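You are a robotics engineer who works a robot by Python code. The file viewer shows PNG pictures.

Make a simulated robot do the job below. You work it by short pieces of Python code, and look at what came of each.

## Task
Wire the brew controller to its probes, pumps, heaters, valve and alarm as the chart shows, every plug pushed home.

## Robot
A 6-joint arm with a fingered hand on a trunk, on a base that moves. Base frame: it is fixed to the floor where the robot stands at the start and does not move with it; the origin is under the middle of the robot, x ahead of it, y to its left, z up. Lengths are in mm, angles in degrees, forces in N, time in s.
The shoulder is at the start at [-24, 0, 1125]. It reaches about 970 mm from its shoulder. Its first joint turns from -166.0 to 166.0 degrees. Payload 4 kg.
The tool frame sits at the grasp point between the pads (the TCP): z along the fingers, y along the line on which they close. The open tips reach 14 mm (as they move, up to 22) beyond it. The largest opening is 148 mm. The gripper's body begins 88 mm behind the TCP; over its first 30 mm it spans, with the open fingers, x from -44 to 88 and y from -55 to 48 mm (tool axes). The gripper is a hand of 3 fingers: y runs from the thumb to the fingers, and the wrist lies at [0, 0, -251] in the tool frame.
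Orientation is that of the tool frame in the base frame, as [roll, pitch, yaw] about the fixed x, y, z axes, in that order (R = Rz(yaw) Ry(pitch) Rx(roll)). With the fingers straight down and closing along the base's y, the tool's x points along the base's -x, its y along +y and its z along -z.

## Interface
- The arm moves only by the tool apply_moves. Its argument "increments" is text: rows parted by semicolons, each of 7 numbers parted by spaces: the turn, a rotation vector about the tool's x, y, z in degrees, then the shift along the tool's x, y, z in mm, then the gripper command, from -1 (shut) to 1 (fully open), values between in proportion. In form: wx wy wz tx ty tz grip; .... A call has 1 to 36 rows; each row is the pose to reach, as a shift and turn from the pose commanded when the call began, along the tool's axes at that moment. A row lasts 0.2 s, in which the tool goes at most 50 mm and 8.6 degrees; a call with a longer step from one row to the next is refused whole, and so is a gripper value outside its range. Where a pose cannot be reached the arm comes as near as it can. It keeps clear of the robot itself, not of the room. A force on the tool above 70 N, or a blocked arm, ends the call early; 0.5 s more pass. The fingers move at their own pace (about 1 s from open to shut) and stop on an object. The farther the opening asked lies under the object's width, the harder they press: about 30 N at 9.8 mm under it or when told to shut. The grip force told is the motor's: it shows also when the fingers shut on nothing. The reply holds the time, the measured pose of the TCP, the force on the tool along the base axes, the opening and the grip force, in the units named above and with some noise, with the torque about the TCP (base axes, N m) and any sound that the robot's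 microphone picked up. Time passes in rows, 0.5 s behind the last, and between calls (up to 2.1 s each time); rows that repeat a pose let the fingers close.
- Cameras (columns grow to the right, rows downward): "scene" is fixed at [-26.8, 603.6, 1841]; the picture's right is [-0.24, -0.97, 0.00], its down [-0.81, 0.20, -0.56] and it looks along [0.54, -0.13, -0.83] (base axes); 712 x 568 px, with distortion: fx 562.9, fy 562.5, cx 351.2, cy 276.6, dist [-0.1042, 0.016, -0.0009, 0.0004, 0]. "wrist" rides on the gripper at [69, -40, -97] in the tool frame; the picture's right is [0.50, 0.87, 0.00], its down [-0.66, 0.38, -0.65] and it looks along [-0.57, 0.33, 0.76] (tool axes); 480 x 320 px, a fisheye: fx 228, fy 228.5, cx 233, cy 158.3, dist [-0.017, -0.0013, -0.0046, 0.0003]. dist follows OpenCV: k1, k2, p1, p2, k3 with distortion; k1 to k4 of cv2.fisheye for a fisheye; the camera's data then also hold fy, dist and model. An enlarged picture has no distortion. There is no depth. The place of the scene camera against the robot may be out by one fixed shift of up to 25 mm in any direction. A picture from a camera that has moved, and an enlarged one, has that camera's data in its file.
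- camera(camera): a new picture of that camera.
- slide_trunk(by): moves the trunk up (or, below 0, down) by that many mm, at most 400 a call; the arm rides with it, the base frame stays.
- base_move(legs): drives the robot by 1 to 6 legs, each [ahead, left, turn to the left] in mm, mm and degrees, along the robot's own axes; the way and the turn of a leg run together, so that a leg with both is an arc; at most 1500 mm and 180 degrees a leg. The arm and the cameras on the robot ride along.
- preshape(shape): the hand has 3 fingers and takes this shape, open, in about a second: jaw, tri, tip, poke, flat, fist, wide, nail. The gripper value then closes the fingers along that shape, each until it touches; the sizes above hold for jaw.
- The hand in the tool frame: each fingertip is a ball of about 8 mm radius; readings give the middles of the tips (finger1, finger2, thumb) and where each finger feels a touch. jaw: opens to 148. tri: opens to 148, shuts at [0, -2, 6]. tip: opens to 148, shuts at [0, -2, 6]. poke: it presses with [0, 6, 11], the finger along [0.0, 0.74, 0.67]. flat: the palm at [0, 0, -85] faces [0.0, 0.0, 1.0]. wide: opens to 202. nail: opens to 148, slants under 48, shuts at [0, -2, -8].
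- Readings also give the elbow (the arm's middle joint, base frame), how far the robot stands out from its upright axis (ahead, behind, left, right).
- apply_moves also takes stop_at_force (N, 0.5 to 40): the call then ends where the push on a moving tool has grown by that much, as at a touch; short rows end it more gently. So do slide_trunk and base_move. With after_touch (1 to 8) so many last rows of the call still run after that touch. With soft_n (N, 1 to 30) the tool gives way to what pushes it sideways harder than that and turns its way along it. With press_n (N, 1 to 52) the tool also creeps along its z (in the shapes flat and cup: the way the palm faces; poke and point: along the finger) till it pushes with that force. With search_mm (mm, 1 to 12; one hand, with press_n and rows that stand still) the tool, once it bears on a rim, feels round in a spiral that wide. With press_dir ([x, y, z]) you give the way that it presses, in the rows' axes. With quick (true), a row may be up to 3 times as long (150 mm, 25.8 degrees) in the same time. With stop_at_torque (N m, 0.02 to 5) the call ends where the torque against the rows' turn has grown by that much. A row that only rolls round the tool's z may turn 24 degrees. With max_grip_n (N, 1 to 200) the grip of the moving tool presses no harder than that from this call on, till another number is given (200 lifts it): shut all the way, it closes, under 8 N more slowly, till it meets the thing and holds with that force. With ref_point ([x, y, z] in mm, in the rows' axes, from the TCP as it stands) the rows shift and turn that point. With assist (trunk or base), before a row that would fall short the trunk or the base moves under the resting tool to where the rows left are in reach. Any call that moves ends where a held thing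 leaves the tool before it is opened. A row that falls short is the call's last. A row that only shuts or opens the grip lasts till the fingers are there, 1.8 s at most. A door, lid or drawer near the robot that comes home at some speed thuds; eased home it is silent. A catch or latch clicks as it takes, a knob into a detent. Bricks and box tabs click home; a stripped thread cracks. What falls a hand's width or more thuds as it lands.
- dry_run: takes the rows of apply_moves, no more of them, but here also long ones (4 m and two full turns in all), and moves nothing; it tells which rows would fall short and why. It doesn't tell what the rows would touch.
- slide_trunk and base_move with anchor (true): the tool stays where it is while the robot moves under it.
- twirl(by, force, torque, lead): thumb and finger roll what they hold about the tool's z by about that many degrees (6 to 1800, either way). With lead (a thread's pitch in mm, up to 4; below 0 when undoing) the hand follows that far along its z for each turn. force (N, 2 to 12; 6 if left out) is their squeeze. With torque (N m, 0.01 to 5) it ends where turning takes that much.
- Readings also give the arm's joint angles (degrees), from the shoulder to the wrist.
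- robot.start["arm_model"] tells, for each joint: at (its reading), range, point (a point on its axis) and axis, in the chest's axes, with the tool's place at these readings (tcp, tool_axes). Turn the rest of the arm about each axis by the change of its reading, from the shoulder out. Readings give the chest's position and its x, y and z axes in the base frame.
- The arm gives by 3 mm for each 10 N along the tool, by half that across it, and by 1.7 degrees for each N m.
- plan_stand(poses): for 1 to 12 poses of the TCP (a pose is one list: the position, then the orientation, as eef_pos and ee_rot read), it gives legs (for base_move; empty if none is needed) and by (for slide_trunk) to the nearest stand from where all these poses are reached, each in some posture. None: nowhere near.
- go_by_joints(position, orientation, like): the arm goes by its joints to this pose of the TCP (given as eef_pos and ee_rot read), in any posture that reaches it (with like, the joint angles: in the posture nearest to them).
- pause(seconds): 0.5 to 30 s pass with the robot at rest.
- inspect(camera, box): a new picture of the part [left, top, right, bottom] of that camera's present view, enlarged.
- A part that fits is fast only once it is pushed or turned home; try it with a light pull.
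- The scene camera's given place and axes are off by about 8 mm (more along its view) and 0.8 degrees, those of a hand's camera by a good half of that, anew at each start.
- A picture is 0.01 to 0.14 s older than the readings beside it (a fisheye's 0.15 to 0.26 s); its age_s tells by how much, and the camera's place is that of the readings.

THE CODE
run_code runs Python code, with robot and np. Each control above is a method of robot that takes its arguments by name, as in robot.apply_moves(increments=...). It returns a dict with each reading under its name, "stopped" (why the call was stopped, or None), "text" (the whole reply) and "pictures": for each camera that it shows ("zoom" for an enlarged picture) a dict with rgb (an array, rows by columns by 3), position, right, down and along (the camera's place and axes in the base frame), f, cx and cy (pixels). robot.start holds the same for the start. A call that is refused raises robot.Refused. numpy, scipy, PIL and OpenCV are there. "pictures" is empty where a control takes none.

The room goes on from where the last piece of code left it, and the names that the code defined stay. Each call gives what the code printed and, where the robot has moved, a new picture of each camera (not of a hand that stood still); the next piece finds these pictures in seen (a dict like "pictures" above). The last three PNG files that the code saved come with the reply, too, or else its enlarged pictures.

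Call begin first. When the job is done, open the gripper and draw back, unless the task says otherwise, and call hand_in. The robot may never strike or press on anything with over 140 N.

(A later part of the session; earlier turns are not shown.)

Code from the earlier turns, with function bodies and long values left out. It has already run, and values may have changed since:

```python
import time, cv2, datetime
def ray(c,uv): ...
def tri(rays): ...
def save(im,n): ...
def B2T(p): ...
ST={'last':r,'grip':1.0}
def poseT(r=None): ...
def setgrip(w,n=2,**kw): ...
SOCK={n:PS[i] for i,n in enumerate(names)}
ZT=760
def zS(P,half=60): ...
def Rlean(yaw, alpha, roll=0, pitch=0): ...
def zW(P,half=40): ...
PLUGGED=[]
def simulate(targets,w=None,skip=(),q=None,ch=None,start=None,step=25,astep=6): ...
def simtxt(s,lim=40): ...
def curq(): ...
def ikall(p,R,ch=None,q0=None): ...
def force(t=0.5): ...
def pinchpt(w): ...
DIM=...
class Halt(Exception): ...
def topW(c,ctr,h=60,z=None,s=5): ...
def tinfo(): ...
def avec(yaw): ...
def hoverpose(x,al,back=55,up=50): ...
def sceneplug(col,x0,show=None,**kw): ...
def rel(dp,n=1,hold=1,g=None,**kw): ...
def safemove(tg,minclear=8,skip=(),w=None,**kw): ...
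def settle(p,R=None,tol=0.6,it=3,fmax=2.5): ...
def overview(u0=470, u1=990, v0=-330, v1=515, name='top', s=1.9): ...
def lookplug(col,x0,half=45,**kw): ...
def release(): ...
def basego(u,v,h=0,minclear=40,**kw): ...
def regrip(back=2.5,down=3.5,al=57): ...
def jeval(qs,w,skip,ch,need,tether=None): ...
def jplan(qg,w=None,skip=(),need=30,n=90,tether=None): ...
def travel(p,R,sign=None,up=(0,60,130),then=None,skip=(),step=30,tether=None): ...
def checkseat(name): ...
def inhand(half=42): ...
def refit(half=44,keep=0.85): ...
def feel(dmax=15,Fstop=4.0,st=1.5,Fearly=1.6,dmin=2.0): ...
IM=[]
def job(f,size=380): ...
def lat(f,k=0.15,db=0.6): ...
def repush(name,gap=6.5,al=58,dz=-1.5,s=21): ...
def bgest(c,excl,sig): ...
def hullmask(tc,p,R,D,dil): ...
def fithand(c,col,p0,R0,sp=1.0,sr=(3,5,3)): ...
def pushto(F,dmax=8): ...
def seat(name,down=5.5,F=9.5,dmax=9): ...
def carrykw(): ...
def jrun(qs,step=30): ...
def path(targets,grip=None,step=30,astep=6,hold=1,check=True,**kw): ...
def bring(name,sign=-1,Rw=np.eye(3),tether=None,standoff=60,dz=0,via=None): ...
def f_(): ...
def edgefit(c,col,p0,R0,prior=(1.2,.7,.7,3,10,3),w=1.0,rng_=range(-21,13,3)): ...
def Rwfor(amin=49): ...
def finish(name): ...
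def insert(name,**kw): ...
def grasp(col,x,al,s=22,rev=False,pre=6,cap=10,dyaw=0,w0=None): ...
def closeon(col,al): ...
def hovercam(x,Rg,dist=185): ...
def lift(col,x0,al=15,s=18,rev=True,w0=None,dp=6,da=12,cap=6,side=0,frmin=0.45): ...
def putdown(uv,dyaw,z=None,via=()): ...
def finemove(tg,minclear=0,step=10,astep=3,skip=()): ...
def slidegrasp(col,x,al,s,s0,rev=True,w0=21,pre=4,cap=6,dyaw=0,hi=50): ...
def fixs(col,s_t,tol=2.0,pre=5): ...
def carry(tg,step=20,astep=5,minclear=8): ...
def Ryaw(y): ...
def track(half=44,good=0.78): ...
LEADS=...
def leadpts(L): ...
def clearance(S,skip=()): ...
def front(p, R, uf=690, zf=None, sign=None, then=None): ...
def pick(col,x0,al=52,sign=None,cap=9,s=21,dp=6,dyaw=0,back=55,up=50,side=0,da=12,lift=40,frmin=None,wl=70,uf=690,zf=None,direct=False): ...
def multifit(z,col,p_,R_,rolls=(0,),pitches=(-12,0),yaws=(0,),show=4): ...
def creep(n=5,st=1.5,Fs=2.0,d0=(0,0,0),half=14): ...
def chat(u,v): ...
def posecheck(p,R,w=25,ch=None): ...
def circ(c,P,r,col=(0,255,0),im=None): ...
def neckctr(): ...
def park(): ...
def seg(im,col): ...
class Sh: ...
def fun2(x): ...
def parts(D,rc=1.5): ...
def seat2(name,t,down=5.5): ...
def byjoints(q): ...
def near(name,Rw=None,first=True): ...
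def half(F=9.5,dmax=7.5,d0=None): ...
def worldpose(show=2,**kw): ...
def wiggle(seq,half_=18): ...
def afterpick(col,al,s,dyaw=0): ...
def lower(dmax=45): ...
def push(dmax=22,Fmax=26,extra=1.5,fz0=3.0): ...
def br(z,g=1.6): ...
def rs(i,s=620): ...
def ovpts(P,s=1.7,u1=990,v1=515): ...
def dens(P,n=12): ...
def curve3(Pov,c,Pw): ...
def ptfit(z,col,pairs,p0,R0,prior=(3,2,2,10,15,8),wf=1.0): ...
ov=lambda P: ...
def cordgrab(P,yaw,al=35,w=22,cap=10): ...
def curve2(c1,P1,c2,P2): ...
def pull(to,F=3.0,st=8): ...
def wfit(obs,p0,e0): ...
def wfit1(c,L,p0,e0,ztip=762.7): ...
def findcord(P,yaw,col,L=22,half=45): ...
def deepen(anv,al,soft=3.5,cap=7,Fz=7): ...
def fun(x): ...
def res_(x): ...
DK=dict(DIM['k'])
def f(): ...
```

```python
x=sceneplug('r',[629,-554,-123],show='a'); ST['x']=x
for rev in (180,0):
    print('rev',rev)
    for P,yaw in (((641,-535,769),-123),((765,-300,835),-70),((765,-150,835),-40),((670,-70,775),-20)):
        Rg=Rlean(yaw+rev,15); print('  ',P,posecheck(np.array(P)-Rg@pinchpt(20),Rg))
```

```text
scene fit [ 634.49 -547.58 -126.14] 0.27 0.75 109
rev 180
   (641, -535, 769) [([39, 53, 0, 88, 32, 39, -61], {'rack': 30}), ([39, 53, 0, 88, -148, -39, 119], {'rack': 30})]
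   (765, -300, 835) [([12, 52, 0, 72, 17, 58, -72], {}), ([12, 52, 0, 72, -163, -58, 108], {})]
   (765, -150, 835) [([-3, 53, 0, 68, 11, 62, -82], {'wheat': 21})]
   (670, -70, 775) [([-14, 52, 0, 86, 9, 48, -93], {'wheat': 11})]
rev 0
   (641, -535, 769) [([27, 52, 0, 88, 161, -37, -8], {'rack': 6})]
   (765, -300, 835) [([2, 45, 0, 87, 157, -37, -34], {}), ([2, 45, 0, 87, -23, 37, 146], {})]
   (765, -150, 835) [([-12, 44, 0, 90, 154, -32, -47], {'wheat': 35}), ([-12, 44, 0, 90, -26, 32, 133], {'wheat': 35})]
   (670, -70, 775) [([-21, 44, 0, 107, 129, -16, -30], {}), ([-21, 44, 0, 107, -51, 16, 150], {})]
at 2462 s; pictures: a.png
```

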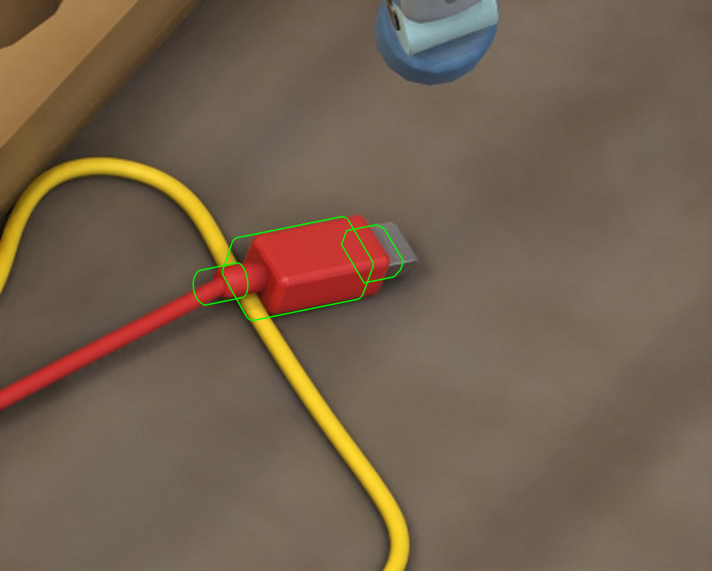

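```python
def f():
    x0=np.array([630,-552,-124.]); Rg=Rlean(x0[2]+180,15); ph=hovercam(x0,Rg); ph[2]=max(ph[2],ZT+70); setgrip(70)
    travel(ph,Rg,sign=1,then=[(np.r_[x0[:2],ZT+16],Rg)])
    lift('r',x0,al=15,s=16,rev=True,cap=7,dp=3,da=6); rel([0,0,0],hold=1,max_grip_n=10); tinfo()
job(f,560)
```

```text
wrist fit [ 633.41 -545.89 -125.77] 0.74 0.83 112
   z 778.3 F [-0.5   0.81  4.74] tipz [778.  769.6 769.4] r [21.9 21.9 22. ] w 28.4 gf 0.0 [(2, [0.2, -1.6, -10.0], np.float64(759.5))]
   z 777.3 F [-0.19  0.22  2.47] tipz [777.1 771.6 771.3] r [ 9.3 15.1 13.9] w 15.4 gf 7.2 [(0, [-0.3, -1.0, -7.8], np.float64(769.3)), (1, [-3.8, 2.2, -0.6], np.float64(771.0)), (2, [3.6, -2.3, -2.6], np.float64(768.7))]
   z 797.9 F [ 0.12 -0.16 -0.43] tipz [798.  792.3 791.9] r [ 8.6 13.3 13.9] w 15.1 gf 7.4 [(0, [1.2, 0.4, -8.7], np.float64(789.3)), (1, [-3.2, 1.1, -0.2], np.float64(792.1)), (2, [4.4, -3.1, -0.2], np.float64(791.7))]
t 2489.0 T-pos [ 646.27 -524.69  797.9 ] F [ 0.12 -0.16 -0.43] w 15.1 gf 7.4 stop None J [38.6, 50.0, 0.0, 89.7, 32.3, 39.4, -57.9]
at 2489 s; pictures: scene, wrist, a.png
```

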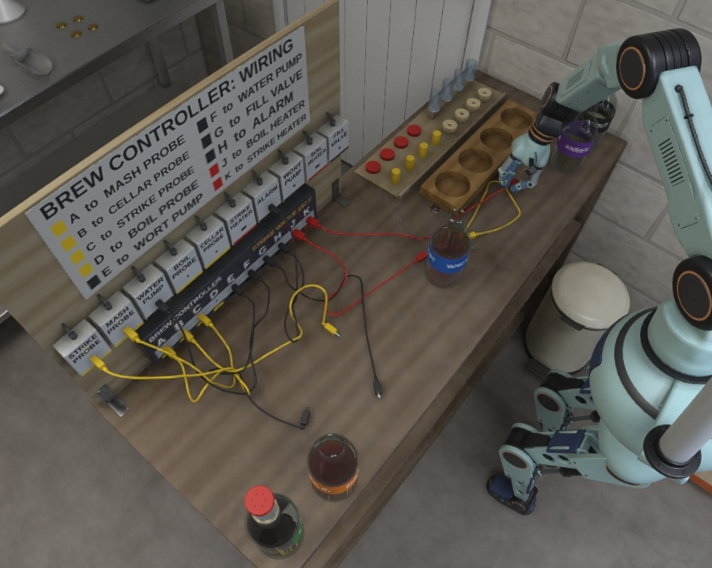

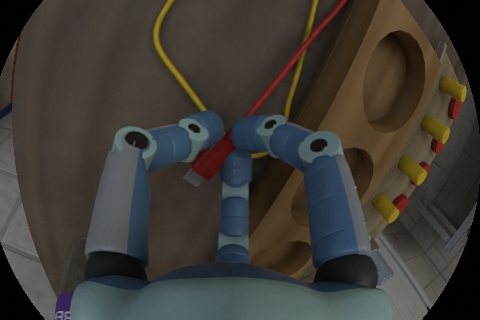

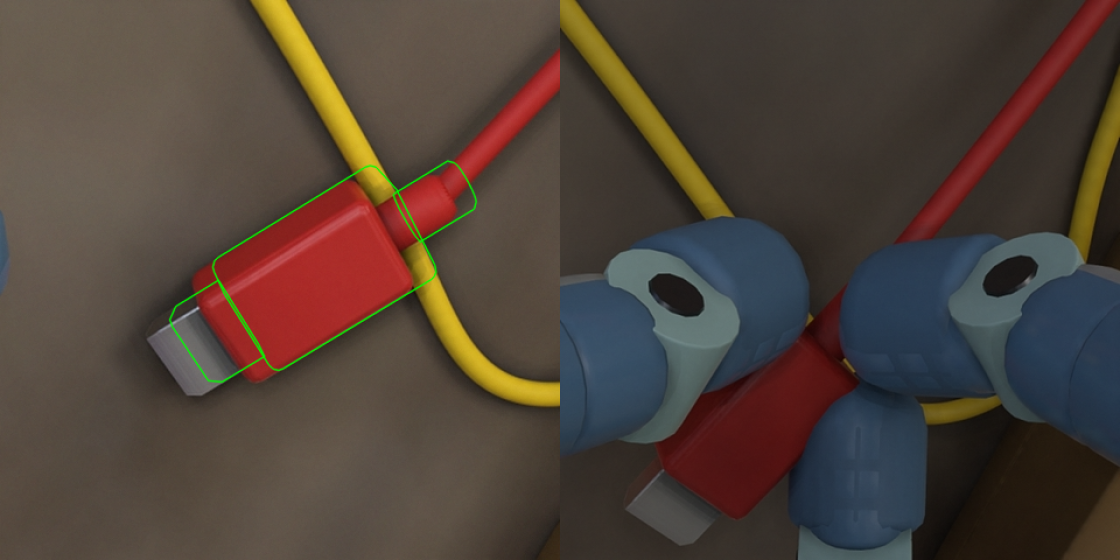

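```python
def f():
    putdown([675,-50],106,z=800,via=[(680,-440,835),(765,-290,830),(768,-150,815)])
    IM.append(br(inhand(120),1.5))
job(f,560)
```

```text
HALT refused q [-15.  50.   0.  84.   9.  51. -90.] err 0.0 jump 3 marg 55 clear {'wheat': 2, 'table': 31, 'rack': 23}
t 2489.0 T-pos [ 646.27 -524.69  797.9 ] F [ 0.12 -0.16 -0.43] w 15.1 gf 7.4 stop None J [38.6, 50.0, 0.0, 89.7, 32.3, 39.4, -57.9]
at 2489 s; pictures: none, as the robot has not moved
```

```python
def f():
    putdown([675,-45],106,z=800,via=[(690,-440,835),(780,-310,830),(785,-180,815),(760,-70,812)])
    IM.append(br(inhand(120),1.5))
job(f,560)
```

```text
t 2524.5 T-pos [668.32 -40.63 826.1 ] F [-0.04 -0.13 -0.13] w 69.4 gf 0.2 stop None J [-15.9, 48.1, 0.0, 84.4, 8.9, 52.9, -89.4]
at 2524 s; pictures: scene, wrist, a.png
```

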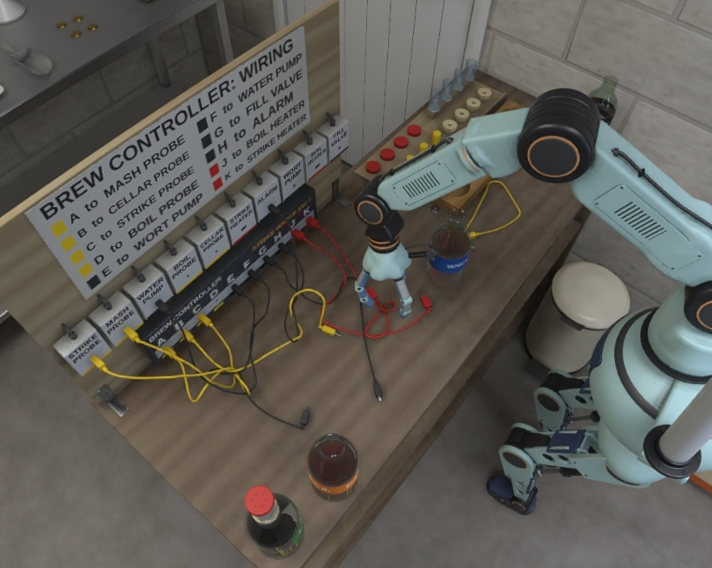

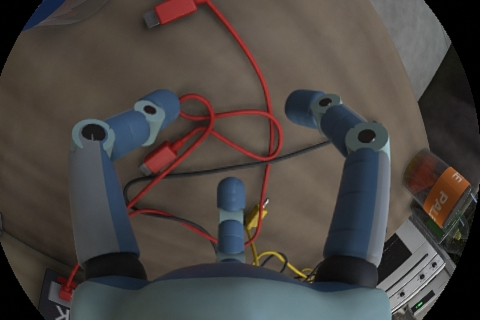

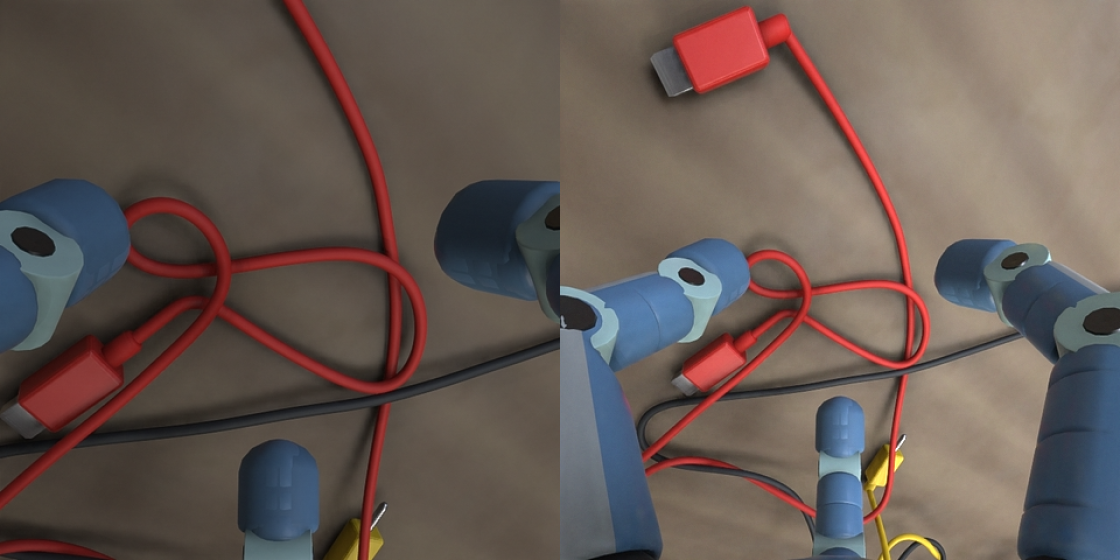

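```python
print(ST['last']['text'][:600])
def f():
    p,R=poseT(); safemove([(np.array([680,-30,1080.]),R)],step=30); basego(190,20); park()
job(f)
overview(520,990,-330,200,'top',2.6)
```

```text
t: 2524.5
eef_pos: [556.9, 371.7, 826.1]
ee_rot: [172.1, -13.3, -132.2]
ft_force: [-0.3, -0.5, -0.2]
mean force: [0.05, -0.13, -0.13]
torque: [0.02, 0.02, -0.03]
grip_width: 69.4
grip_force: 0.2
shape: tip
fingertips: [[37.2, 21.9, 6.3], [-37.8, 21.1, 5.6], [-0.6, -43.8, 4.9]]
joint angles: [-15.9, 48.1, 0.0, 84.4, 8.9, 52.9, -89.4]
elbow: [477.7, 182.0, 1307.5]
trunk travel left (down, up): [-275.0, 42.0]
robot x, y, heading: [293.5, -61.2, 37.2]
stands out: [588.0, 278.0, 336.0, 260.0]
chest position: [253.1, -96.1, 1129.3]
chest axes: [[0.7852, 0.605, -0.1321], [-0.6103, 0.7921, 0.0], [0.10
base [191.36  16.58   0.3 ] None
t 2540.9 T-pos [ 639.67 -413.47 1169.5 ] F [0.14 0.02 0.7 ] w 69.4 gf 0.0 stop None J [53.8, 11.7, 0.0, 112.5, -71.4, -29.4, 120.8]
at 2541 s; pictures: scene, wrist, top.png
```

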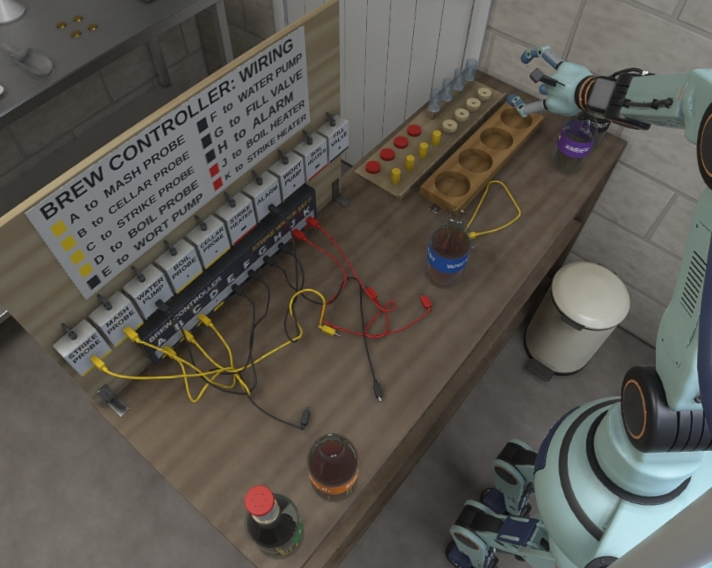

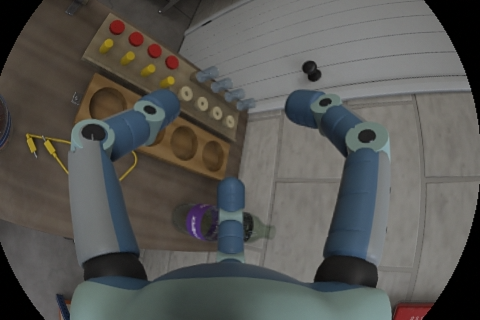

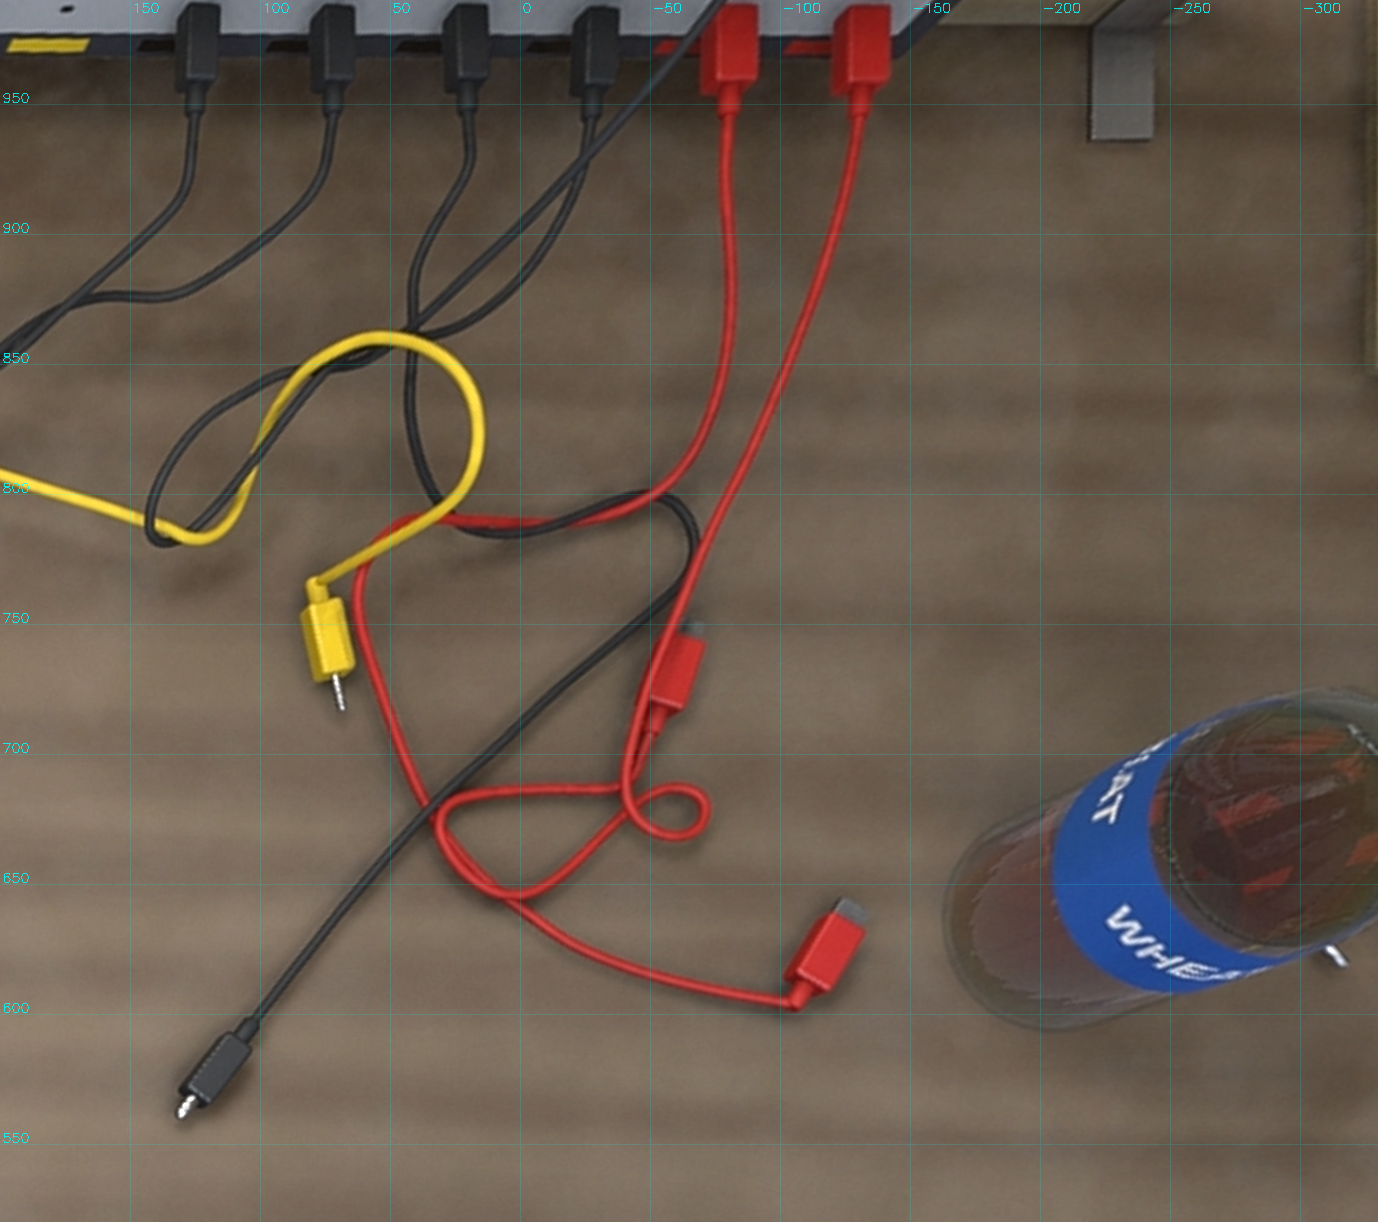

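```python
def f():
    x0=np.array([745,-66,-22.]); ph,pg,Rg=hoverpose(x0,55,50,65); setgrip(80)
    travel(ph,Rg,sign=-1,then=[(pg,Rg)]); x,fr,im=lookplug('r',x0,dp=7); ST['x']=x; IM.append(im); ST['z']=zW([715,-52,772],70); IM.append(br(ST['z']))
job(f,700)
```

```text
wrist fit [742.63 -62.58 -18.24] 0.39 0.86 105
t 2548.5 T-pos [679.52 -39.6  845.3 ] F [-0.37 -0.06 -0.25] w 79.2 gf 0.1 stop None J [-3.1, 42.3, 0.0, 133.9, 24.9, -58.2, 61.2]
at 2549 s; pictures: scene, wrist, a.png
```

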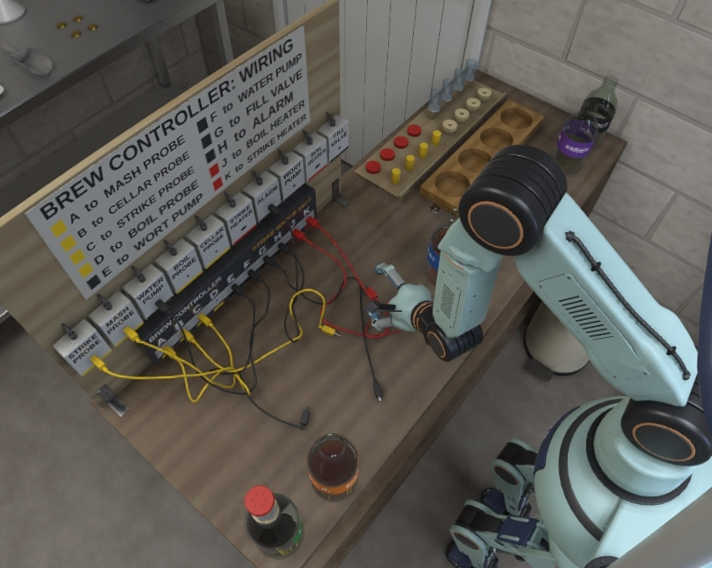

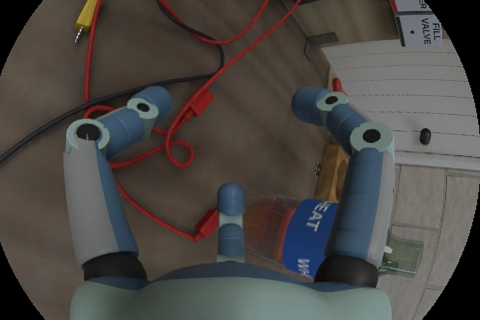

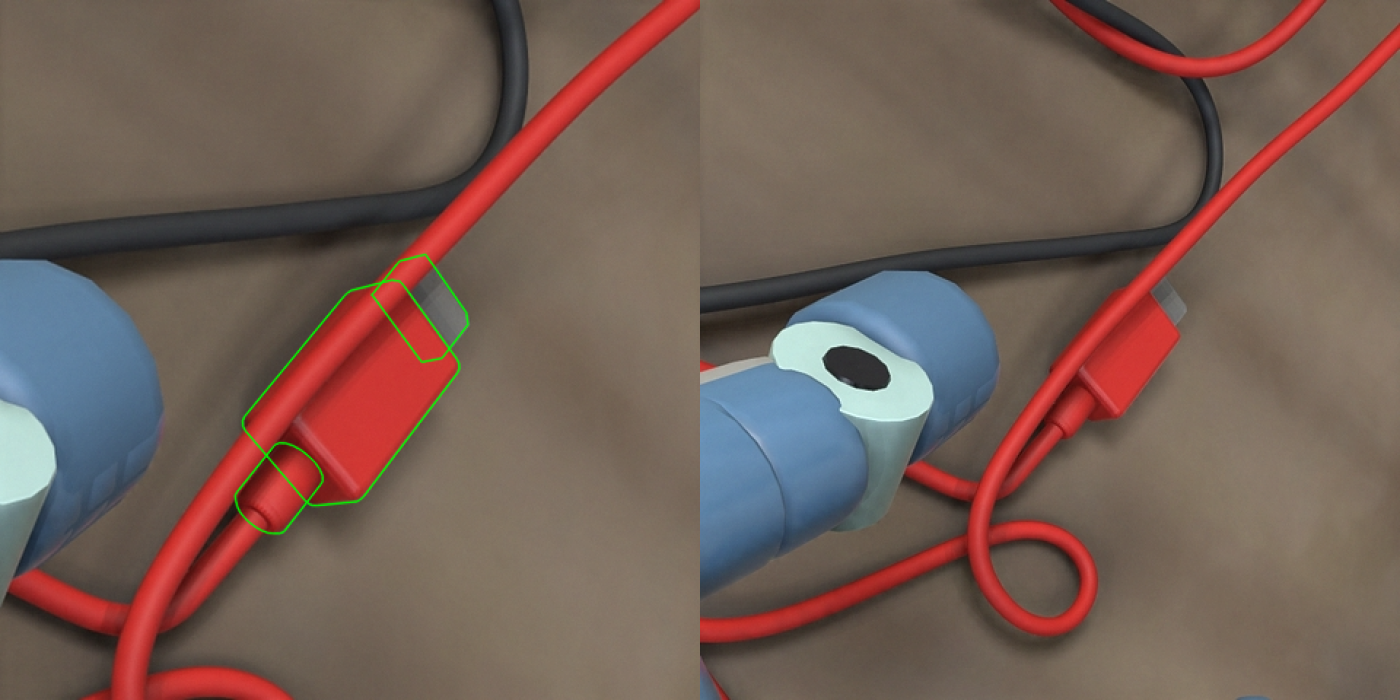

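```python
ov=lambda P:ovpts(P,s=2.6,u1=990,v1=200)
k=480/700
Kc=curve3(ov([(800,350),(760,435),(720,515),(690,585),(660,655),(637,720),(626,780),(635,820),(670,838),(705,815),(680,788),(640,800)]),ST['z'],np.array([(660,78),(560,160),(490,232),(440,290),(380,360),(315,440),(280,530),(300,605),(350,626),(392,580)])*k); print(Kc.round(1))
```

```text
[[ 663.6   34.4  924.7    0. ]
 [ 750.4  -39.9  819.2    0. ]
 [ 768.4  -67.9  763.     0. ]
 [ 682.6    8.6  875.7    0. ]
 [ 678.5    6.2  865.9    0.1]
 [-359.1 1719.2 4140.4    0.3]
 [ 673.2  -25.5  798.8    0. ]
 [ 656.8   -5.4  847.8    0.1]
 [ 655.6   -6.4  857.     0.1]
 [ 647.5   39.7  928.     0.3]]
at 2549 s; pictures: none, as the robot has not moved
```

```python
def f():
    Rg=Rlean(15,5); setgrip(90); p,R=poseT(); safemove([(p+[0,0,50],R)])
    travel(np.array([765,-45,870.]),Rg,sign=1,then=[(np.array([765,-58,790.]),Rg),(np.array([760,-125,810.]),Rg)]); force(); ST['z1']=zW([750,-55,780],55)
    safemove([(np.array([775,-115,885.]),Rg)],step=20); force(); ST['z2']=zW([750,-55,780],55)
job(f)
save(np.hstack([cv2.resize(br(ST[k],1.6),(720,720),interpolation=cv2.INTER_CUBIC) for k in ('z1','z2')]),'a')
```

```text
t 2557.0 T-pos [ 776.55 -115.88  885.9 ] F [-0.01 -0.19 -0.02] w 89.9 gf 0.1 stop None J [13.6, 44.1, 0.0, 78.8, 5.7, 45.1, 27.9]
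at 2557 s; pictures: scene, wrist, a.png
```

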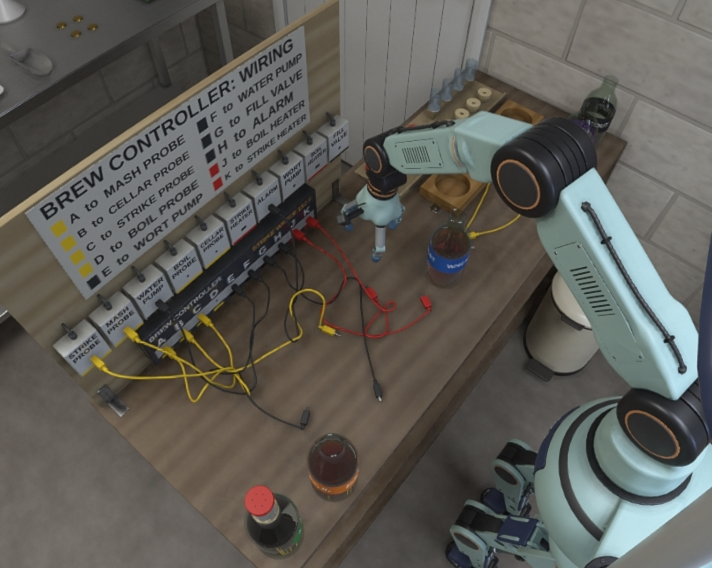

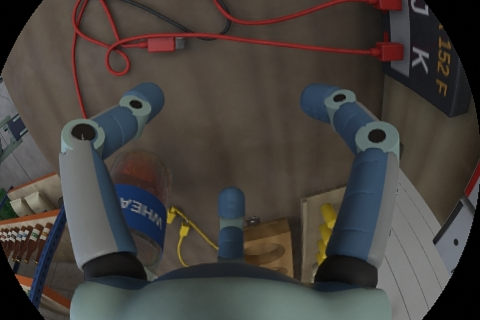

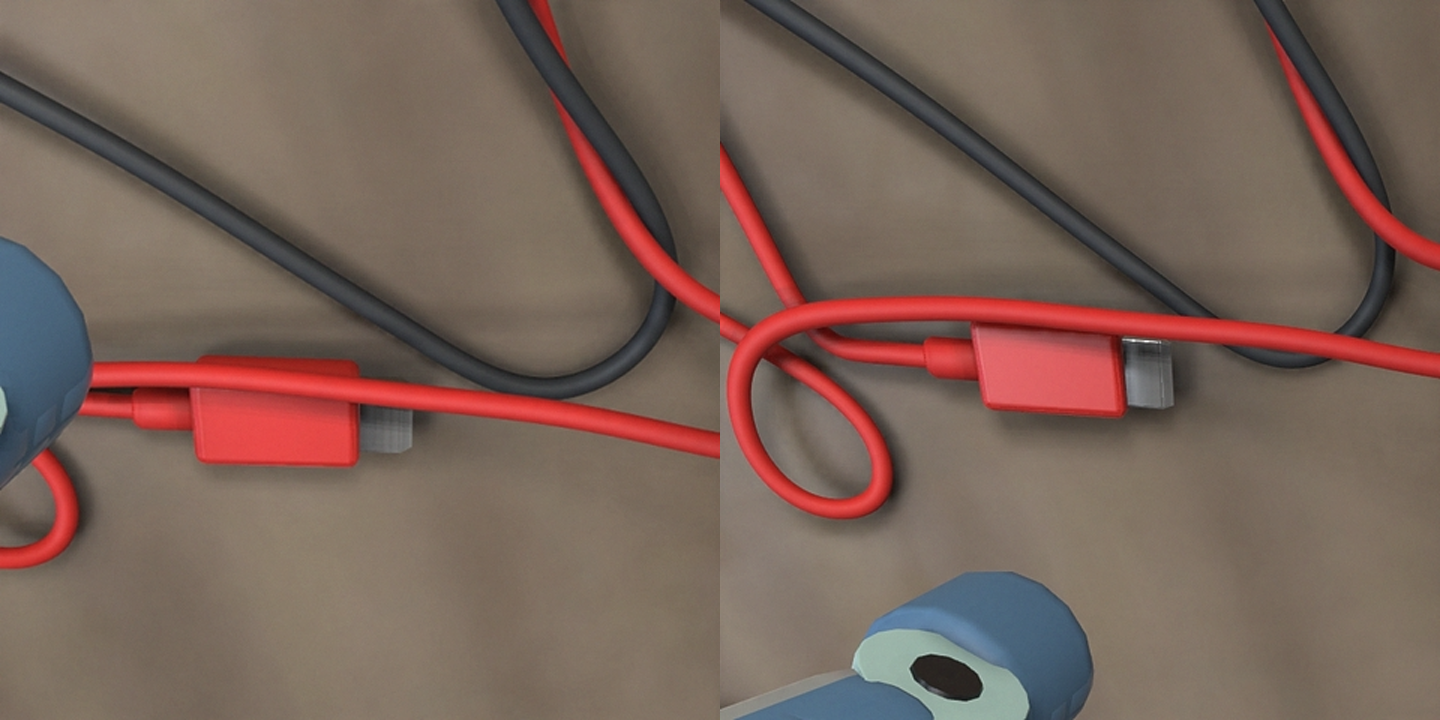

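```python
k=480/720
print(curve2(ST['z1'],np.array([(110,374),(220,377),(340,390),(460,402),(580,417),(700,440)])*k,ST['z2'],np.array([(50,328),(110,312),(230,308),(350,318),(480,328),(600,343),(720,365)])*k).round(1))
print(tri([ray(ST['z1'],np.array([357,463.])*k),ray(ST['z2'],np.array([406,415.])*k)]))
```

```text
[[709.5 -41.  774.8   0.4]
 [726.5 -45.2 778.2   0.4]
 [744.9 -50.9 782.5   0.2]
 [763.  -56.4 786.5   0. ]
 [780.5 -62.5 790.3   0.3]
 [797.5 -69.1 795.5   0.4]]
(array([741.96, -67.82, 773.77]), [0.03, 0.03])
at 2557 s; pictures: none, as the robot has not moved
```

```python
def cage(P,yaw_h,dz=6.5,w=20):
    Rg=Rlean(yaw_h,5); setgrip(w,3,max_grip_n=10); pg=np.array(P,float)-[0,0,dz]-Rg@[0,0,6]
    safemove([(pg+[0,0,40],Rg)],step=20); settle(pg+[0,0,18],Rg); rel([0,0,-18],n=3,hold=3); IM.append(br(inhand(50)))
    setgrip(10,2); setgrip(0,3); tinfo(); rel([0,0,22],n=3,hold=2); IM.append(br(inhand(90)))
def f():
    cage([768,-57.5,786],15)
    pull([768,-150,810]); IM.append(br(inhand(120)))
job(f,500)
```

```text
z 786.4 F [ 0.31 -0.11  0.04] tipz [784.5 782.6 781.7] r [8.  8.7 9.7] w 10.0 gf 10.0 []
pull [ 768. -143.  810.] stopped in row 13: the force on the tool changed by as much as was asked; the commanded pose now lies on the row's line, as far along as the tool got [1.1 0.3 0.2]
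t 2572.0 T-pos [ 767.89 -142.33  810.1 ] F [1.05 0.34 0.18] w 9.9 gf 9.8 stop None J [16.1, 51.8, 0.0, 77.7, 7.1, 38.8, 23.9]
at 2572 s; pictures: scene, wrist, a.png
```

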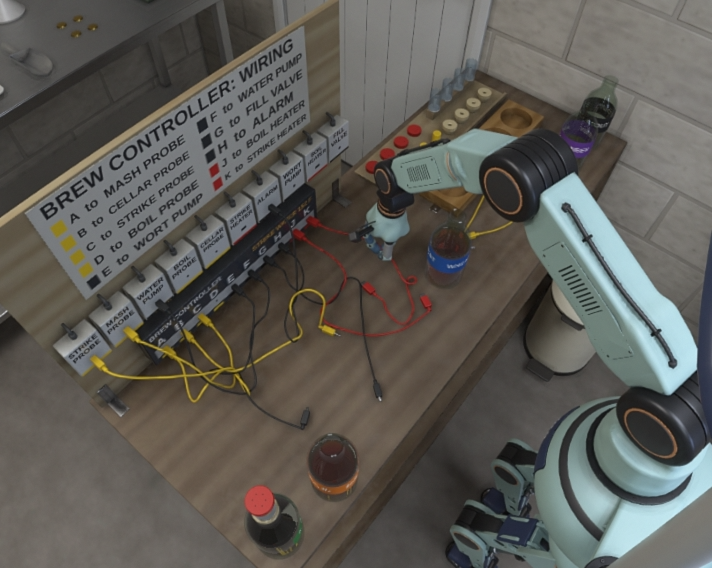

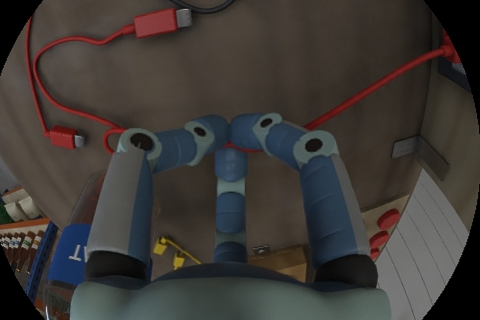

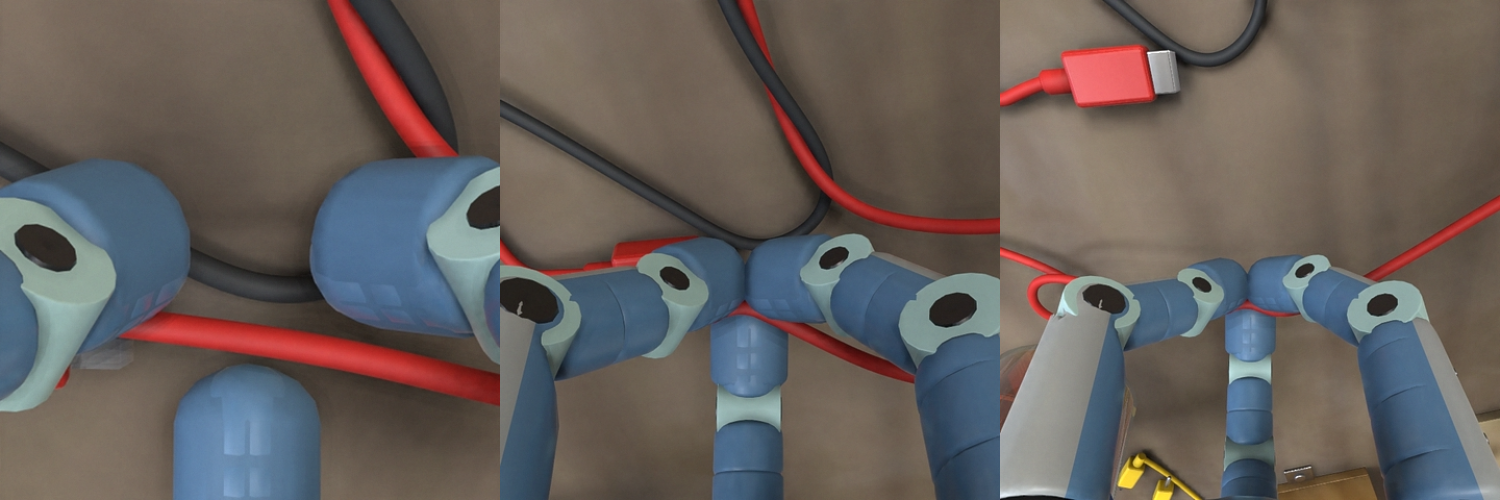

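```python
def f():
    rel([6,2,-22],n=3); setgrip(20,3); setgrip(30,2); rel([0,0,60],n=4); setgrip(80); force(); IM.append(br(inhand(120)))
    ph,pg,Rg=hoverpose(np.array([705,-3,-47.]),55,45,55); p,R=poseT(); safemove([(np.array([730,-80,900.]),R)],step=25)
    travel(ph,Rg,sign=-1,then=[(pg,Rg)]); ST['anv']=findcord([690,16],-47,'k')
    x0=np.array([750,-61,-10.]); ph,pg,Rg=hoverpose(x0+[0,0,5],55,50,60); safemove([(ph,Rg)],step=20,astep=7)
    x,fr,im=lookplug('r',x0,dp=9); ST['x']=x; IM.append(im); IM.append(br(zW([715,-45,765],75)))
job(f,450)
```

```text
cord [691.3  17.2 762. ] -47.6 n 22 width 3.0 res 0.09
wrist fit [750.25 -97.3  232.4 ] 0.41 0.81 115
t 2587.6 T-pos [680.06 -53.94 840.9 ] F [-0.22 -0.02 -0.42] w 79.3 gf 0.0 stop None J [9.8, 43.4, 0.0, 135.1, -5.1, -61.3, 61.1]
at 2588 s; pictures: scene, wrist, a.png
```

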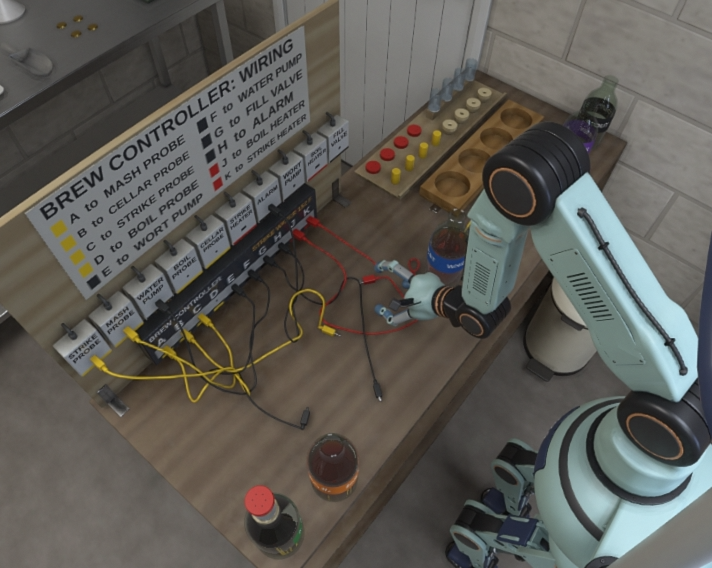

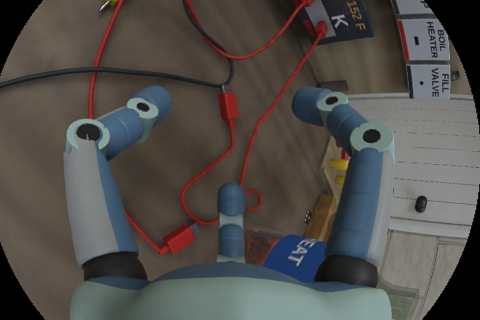

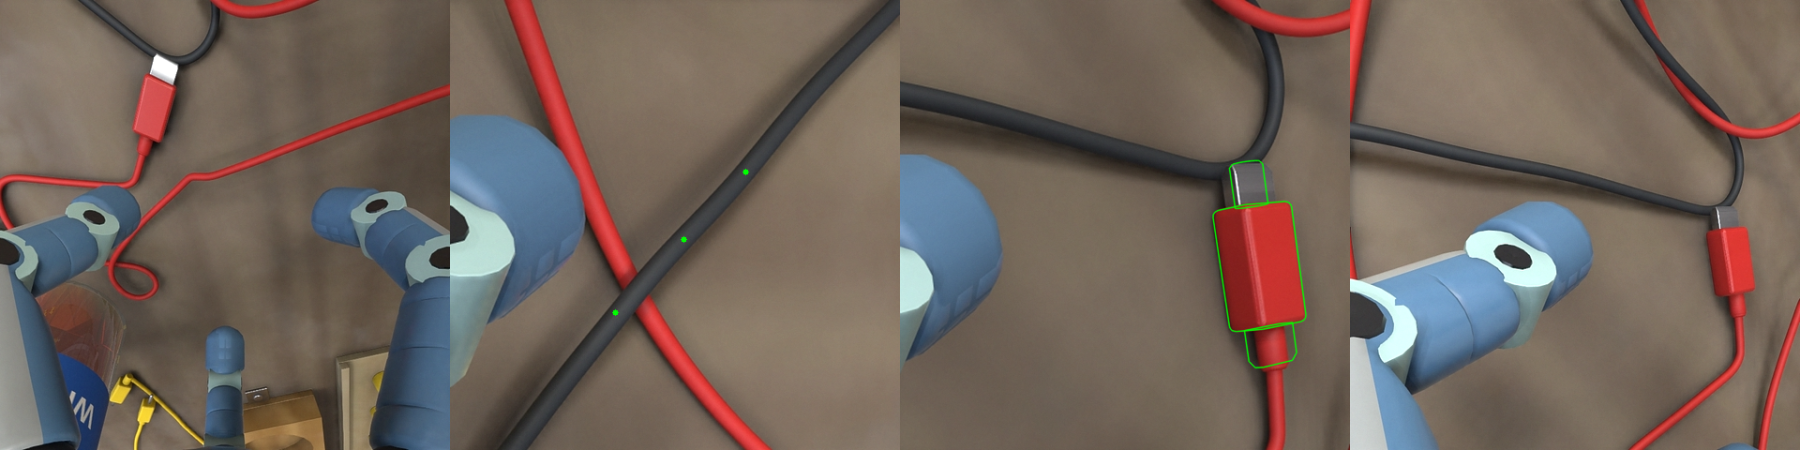

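```python
x,fr,im=lookplug('r',np.array([767.3,-75.1,52.4]),dp=2,da=4); ST['x']=x; save(cv2.resize(im,(720,720)),'a')
for al in (25,32,38):
  for dy in (0,-10):
    Rg=Rlean(x[2]+dy,al); pg=np.r_[x[:2],ZT+9.3]-avec(x[2])*23-Rg@pinchpt(28); print(al,dy,posecheck(pg,Rg))
```

```text
wrist fit [767.19 -75.28  52.41] 0.3 0.98 114
25 0 [([20, 53, 0, 87, -129, -35, 126], {'wheat': 6}), ([20, 53, 0, 87, 51, 35, -54], {'wheat': 6})]
25 -10 [([19, 52, 0, 91, -123, -29, 129], {'wheat': 5}), ([19, 52, 0, 91, 57, 29, -51], {'wheat': 5})]
32 0 [([22, 54, 0, 88, -117, -38, 113], {'wheat': -21}), ([22, 54, 0, 88, 63, 38, -67], {'wheat': -21})]
32 -10 [([21, 53, 0, 93, -107, -33, 112], {'wheat': -23}), ([21, 53, 0, 93, 73, 33, -68], {'wheat': -23})]
38 0 [([24, 56, 0, 89, -110, -43, 104], {'wheat': -40}), ([24, 56, 0, 89, 70, 43, -76], {'wheat': -40})]
38 -10 [([24, 54, 0, 95, -98, -37, 101], {'wheat': -40}), ([24, 54, 0, 95, 82, 37, -79], {'wheat': -40})]
at 2588 s; pictures: scene, wrist, a.png
```

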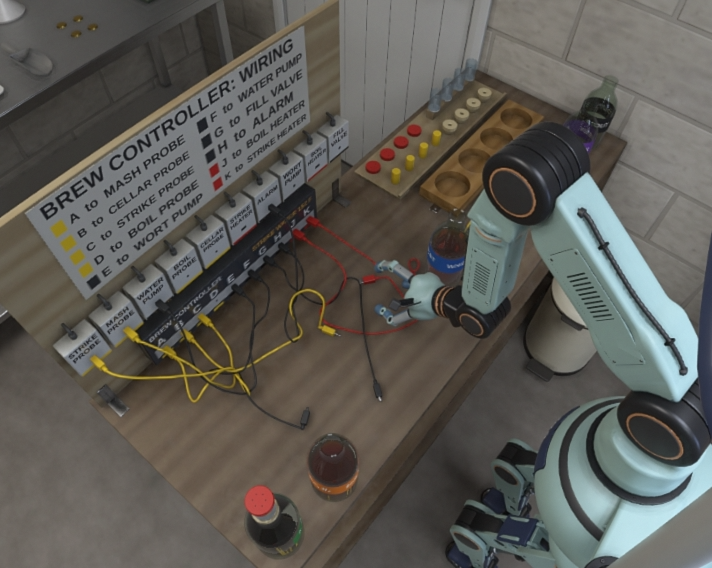

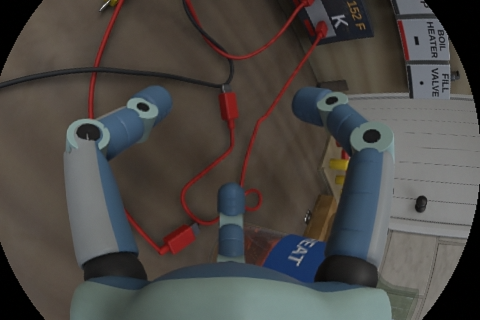

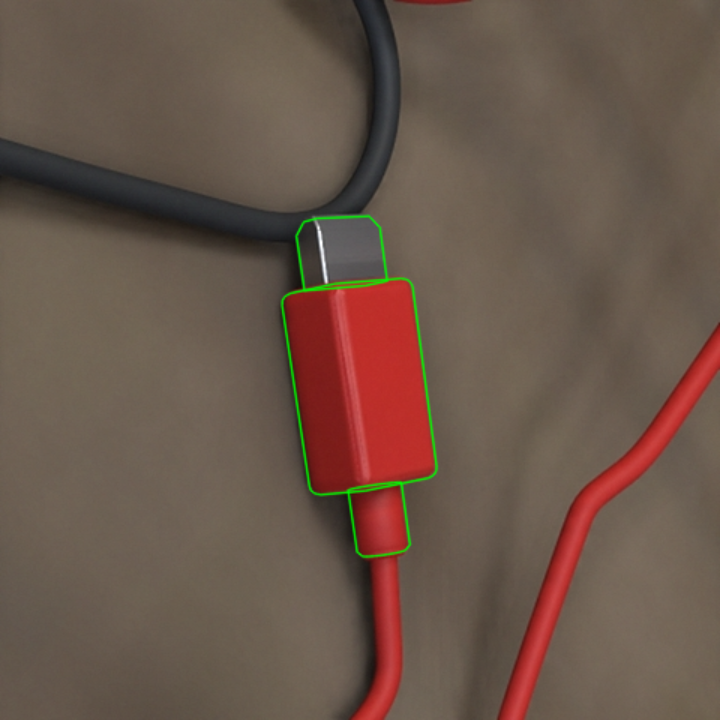

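```python
x=ST['x']; Rg=Rlean(x[2],20); pg=np.r_[x[:2],ZT+9.3]-avec(x[2])*23-Rg@pinchpt(28); print(posecheck(pg,Rg))
pin=lambda P,Ri:(np.array(P,float)-Ri@pinchpt(16),Ri)
anv=ST['anv']; A=anv[:2]+avec(anv[2])[:2]*32; ST['A']=np.r_[A,anv[2]]; print(A)
TG=[pin([753,-90,800],Rg),pin([745,-45,805],Rlean(35,33)),pin([735,-25,805],Rlean(15,50)),pin([720,-12,800],Rlean(-20,55)),pin([A[0],A[1],797],Rlean(anv[2],55))]
q=[s for s in ikall(pg,Rg) if s[5]<0][0]
print(simtxt(simulate(TG,q=q,start=(pg,Rg),w=16,step=14,astep=5)))
```

```text
[([18, 53, 0, 86, -139, -33, 136], {'wheat': 27}), ([18, 53, 0, 86, 41, 33, -44], {'wheat': 27})]
[712.89  -6.4 ]
q [-16.  52.   0. 112.  70. -54.  49.] err 0.1 jump 13 marg 22 clear {'wheat': 32, 'table': 12}
at 2588 s; pictures: none, as the robot has not moved
```

```python
def deepen(anv,al,soft=3.5,cap=7,Fz=7,h0=8,w=13):
    Rg=Rlean(anv[2],al); P=np.r_[anv[:2],ZT+9.3]; pp=pinchpt(w)
    safemove([(P+[0,0,h0+6]-Rg@pp,Rg)],step=14,astep=6,minclear=3); settle(P+[0,0,h0]-Rg@pp,Rg,tol=0.8); IM.append(br(inhand(44),1.5))
    r=rel([0,0,-(h0-4)],n=max(1,int(h0/3)),hold=2,**({'max_grip_n':soft+1} if h0>8 else {})); tinfo()
    for k in range(8):
        r=rel([0,0,-1.6],hold=3,max_grip_n=soft); f=B2T(r['mean force'])
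        if f[2]>Fz: break
    tinfo(); IM.append(br(inhand(44),1.5))
    rel([0,0,0],hold=2,max_grip_n=cap); rel([0,0,22],n=3,hold=3); tinfo()
def f():
    p,R=poseT(); safemove([(np.array([735,-50,860.]),Rlean(15,50))],step=20,astep=6)
    setgrip(60); safemove([(hovercam(x,Rg)+[0,0,10],Rg)],step=20,astep=6); print(curq())
    x2,fr,im=lookplug('r',x,dp=3,da=6); IM.append(im)
    if fr<0.6: raise Halt('fit')
    grasp('r',x2,20,s=24,cap=7,pre=5)
    rel([0,0,10],n=2,hold=1,max_grip_n=9); tinfo()
    carry(TG,step=14,astep=6); tinfo()
    deepen(ST['A'],55,h0=16,w=16); IM.append(br(inhand(44),1.5))
job(f,450)
```

```text
[  18.6   45.6    0.    91.7 -141.2  -34.9  137.8]
wrist fit [766.02 -72.53  52.29] 0.17 1.0 113
   z 779.6 F [0.04 0.91 6.91] tipz [781.3 770.  770.7] r [22.6 21.4 20.9] w 28.5 gf 0.0 [(1, [-2.2, 1.0, -9.5], np.float64(760.6)), (2, [-1.0, -2.1, -9.3], np.float64(761.4))]
note: stopped in row 2: the held thing left the tool; the commanded pose is now the measured one
   z 777.4 F [0.15 0.6  4.72] tipz [779.2 769.7 769.3] r [13.5 16.1 15.9] w 19.9 gf 7.0 [(0, [1.2, 1.2, -9.0], np.float64(770.2)), (1, [-5.9, 4.5, 0.4], np.float64(770.1)), (2, [4.6, -4.2, 0.1], np.float64(769.4))]
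   z 787.1 F [-0.4  0.3 -0.4] tipz [787.3 779.4 780.2] r [13.5 16.1 15.4] w 18.4 gf 9.3 [(0, [2.8, -0.3, -8.8], np.float64(778.5)), (1, [-4.7, 4.3, 0.3], np.float64(779.7)), (2, [5.1, -3.5, -0.6], np.float64(779.6))]
q [-16.  52.   0. 112.  71. -54.  49.] err 0.1 jump 16 marg 22 clear {'wheat': 32, 'table': 21}
cable force [ 0.03  0.12 -0.4 ] 17.6
   z 807.1 F [ 0.03  0.12 -0.4 ] tipz [815.4 799.7 798.1] r [13.3 15.5 15.4] w 17.6 gf 6.3 [(0, [1.9, -6.3, -6.8], np.float64(808.5)), (1, [4.8, 3.3, -1.3], np.float64(798.4)), (2, [-4.1, -4.5, 0.2], np.float64(798.3))]
   z 784.4 F [ 0.08 -0.07  0.39] tipz [792.7 775.8 773.7] r [12.9 16.4 16. ] w 17.5 gf 2.3 [(1, [5.3, 5.1, -0.3], np.float64(775.5)), (2, [-4.4, -3.4, 0.1], np.float64(773.8))]
   z 776.9 F [1.05 0.38 7.38] tipz [784.3 770.1 768.5] r [11.6 16.2 13.9] w 15.8 gf 3.3 [(1, [4.5, 5.2, 0.1], np.float64(770.1)), (2, [-4.0, -4.3, -0.0], np.float64(768.5))]
   z 798.6 F [-0.36  0.04  0.  ] tipz [805.  791.7 789.3] r [10.9 14.8 15.3] w 14.6 gf 3.0 [(1, [3.7, 3.4, -0.7], np.float64(791.0)), (2, [-3.9, -4.4, -0.1], np.float64(789.2))]
t 2628.7 T-pos [712.94  -5.33 798.6 ] F [-0.36  0.04  0.  ] w 14.6 gf 3.0 stop None J [-16.2, 52.8, 0.0, 111.7, 70.1, -53.6, 49.3]
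at 2629 s; pictures: scene, wrist, a.png
```

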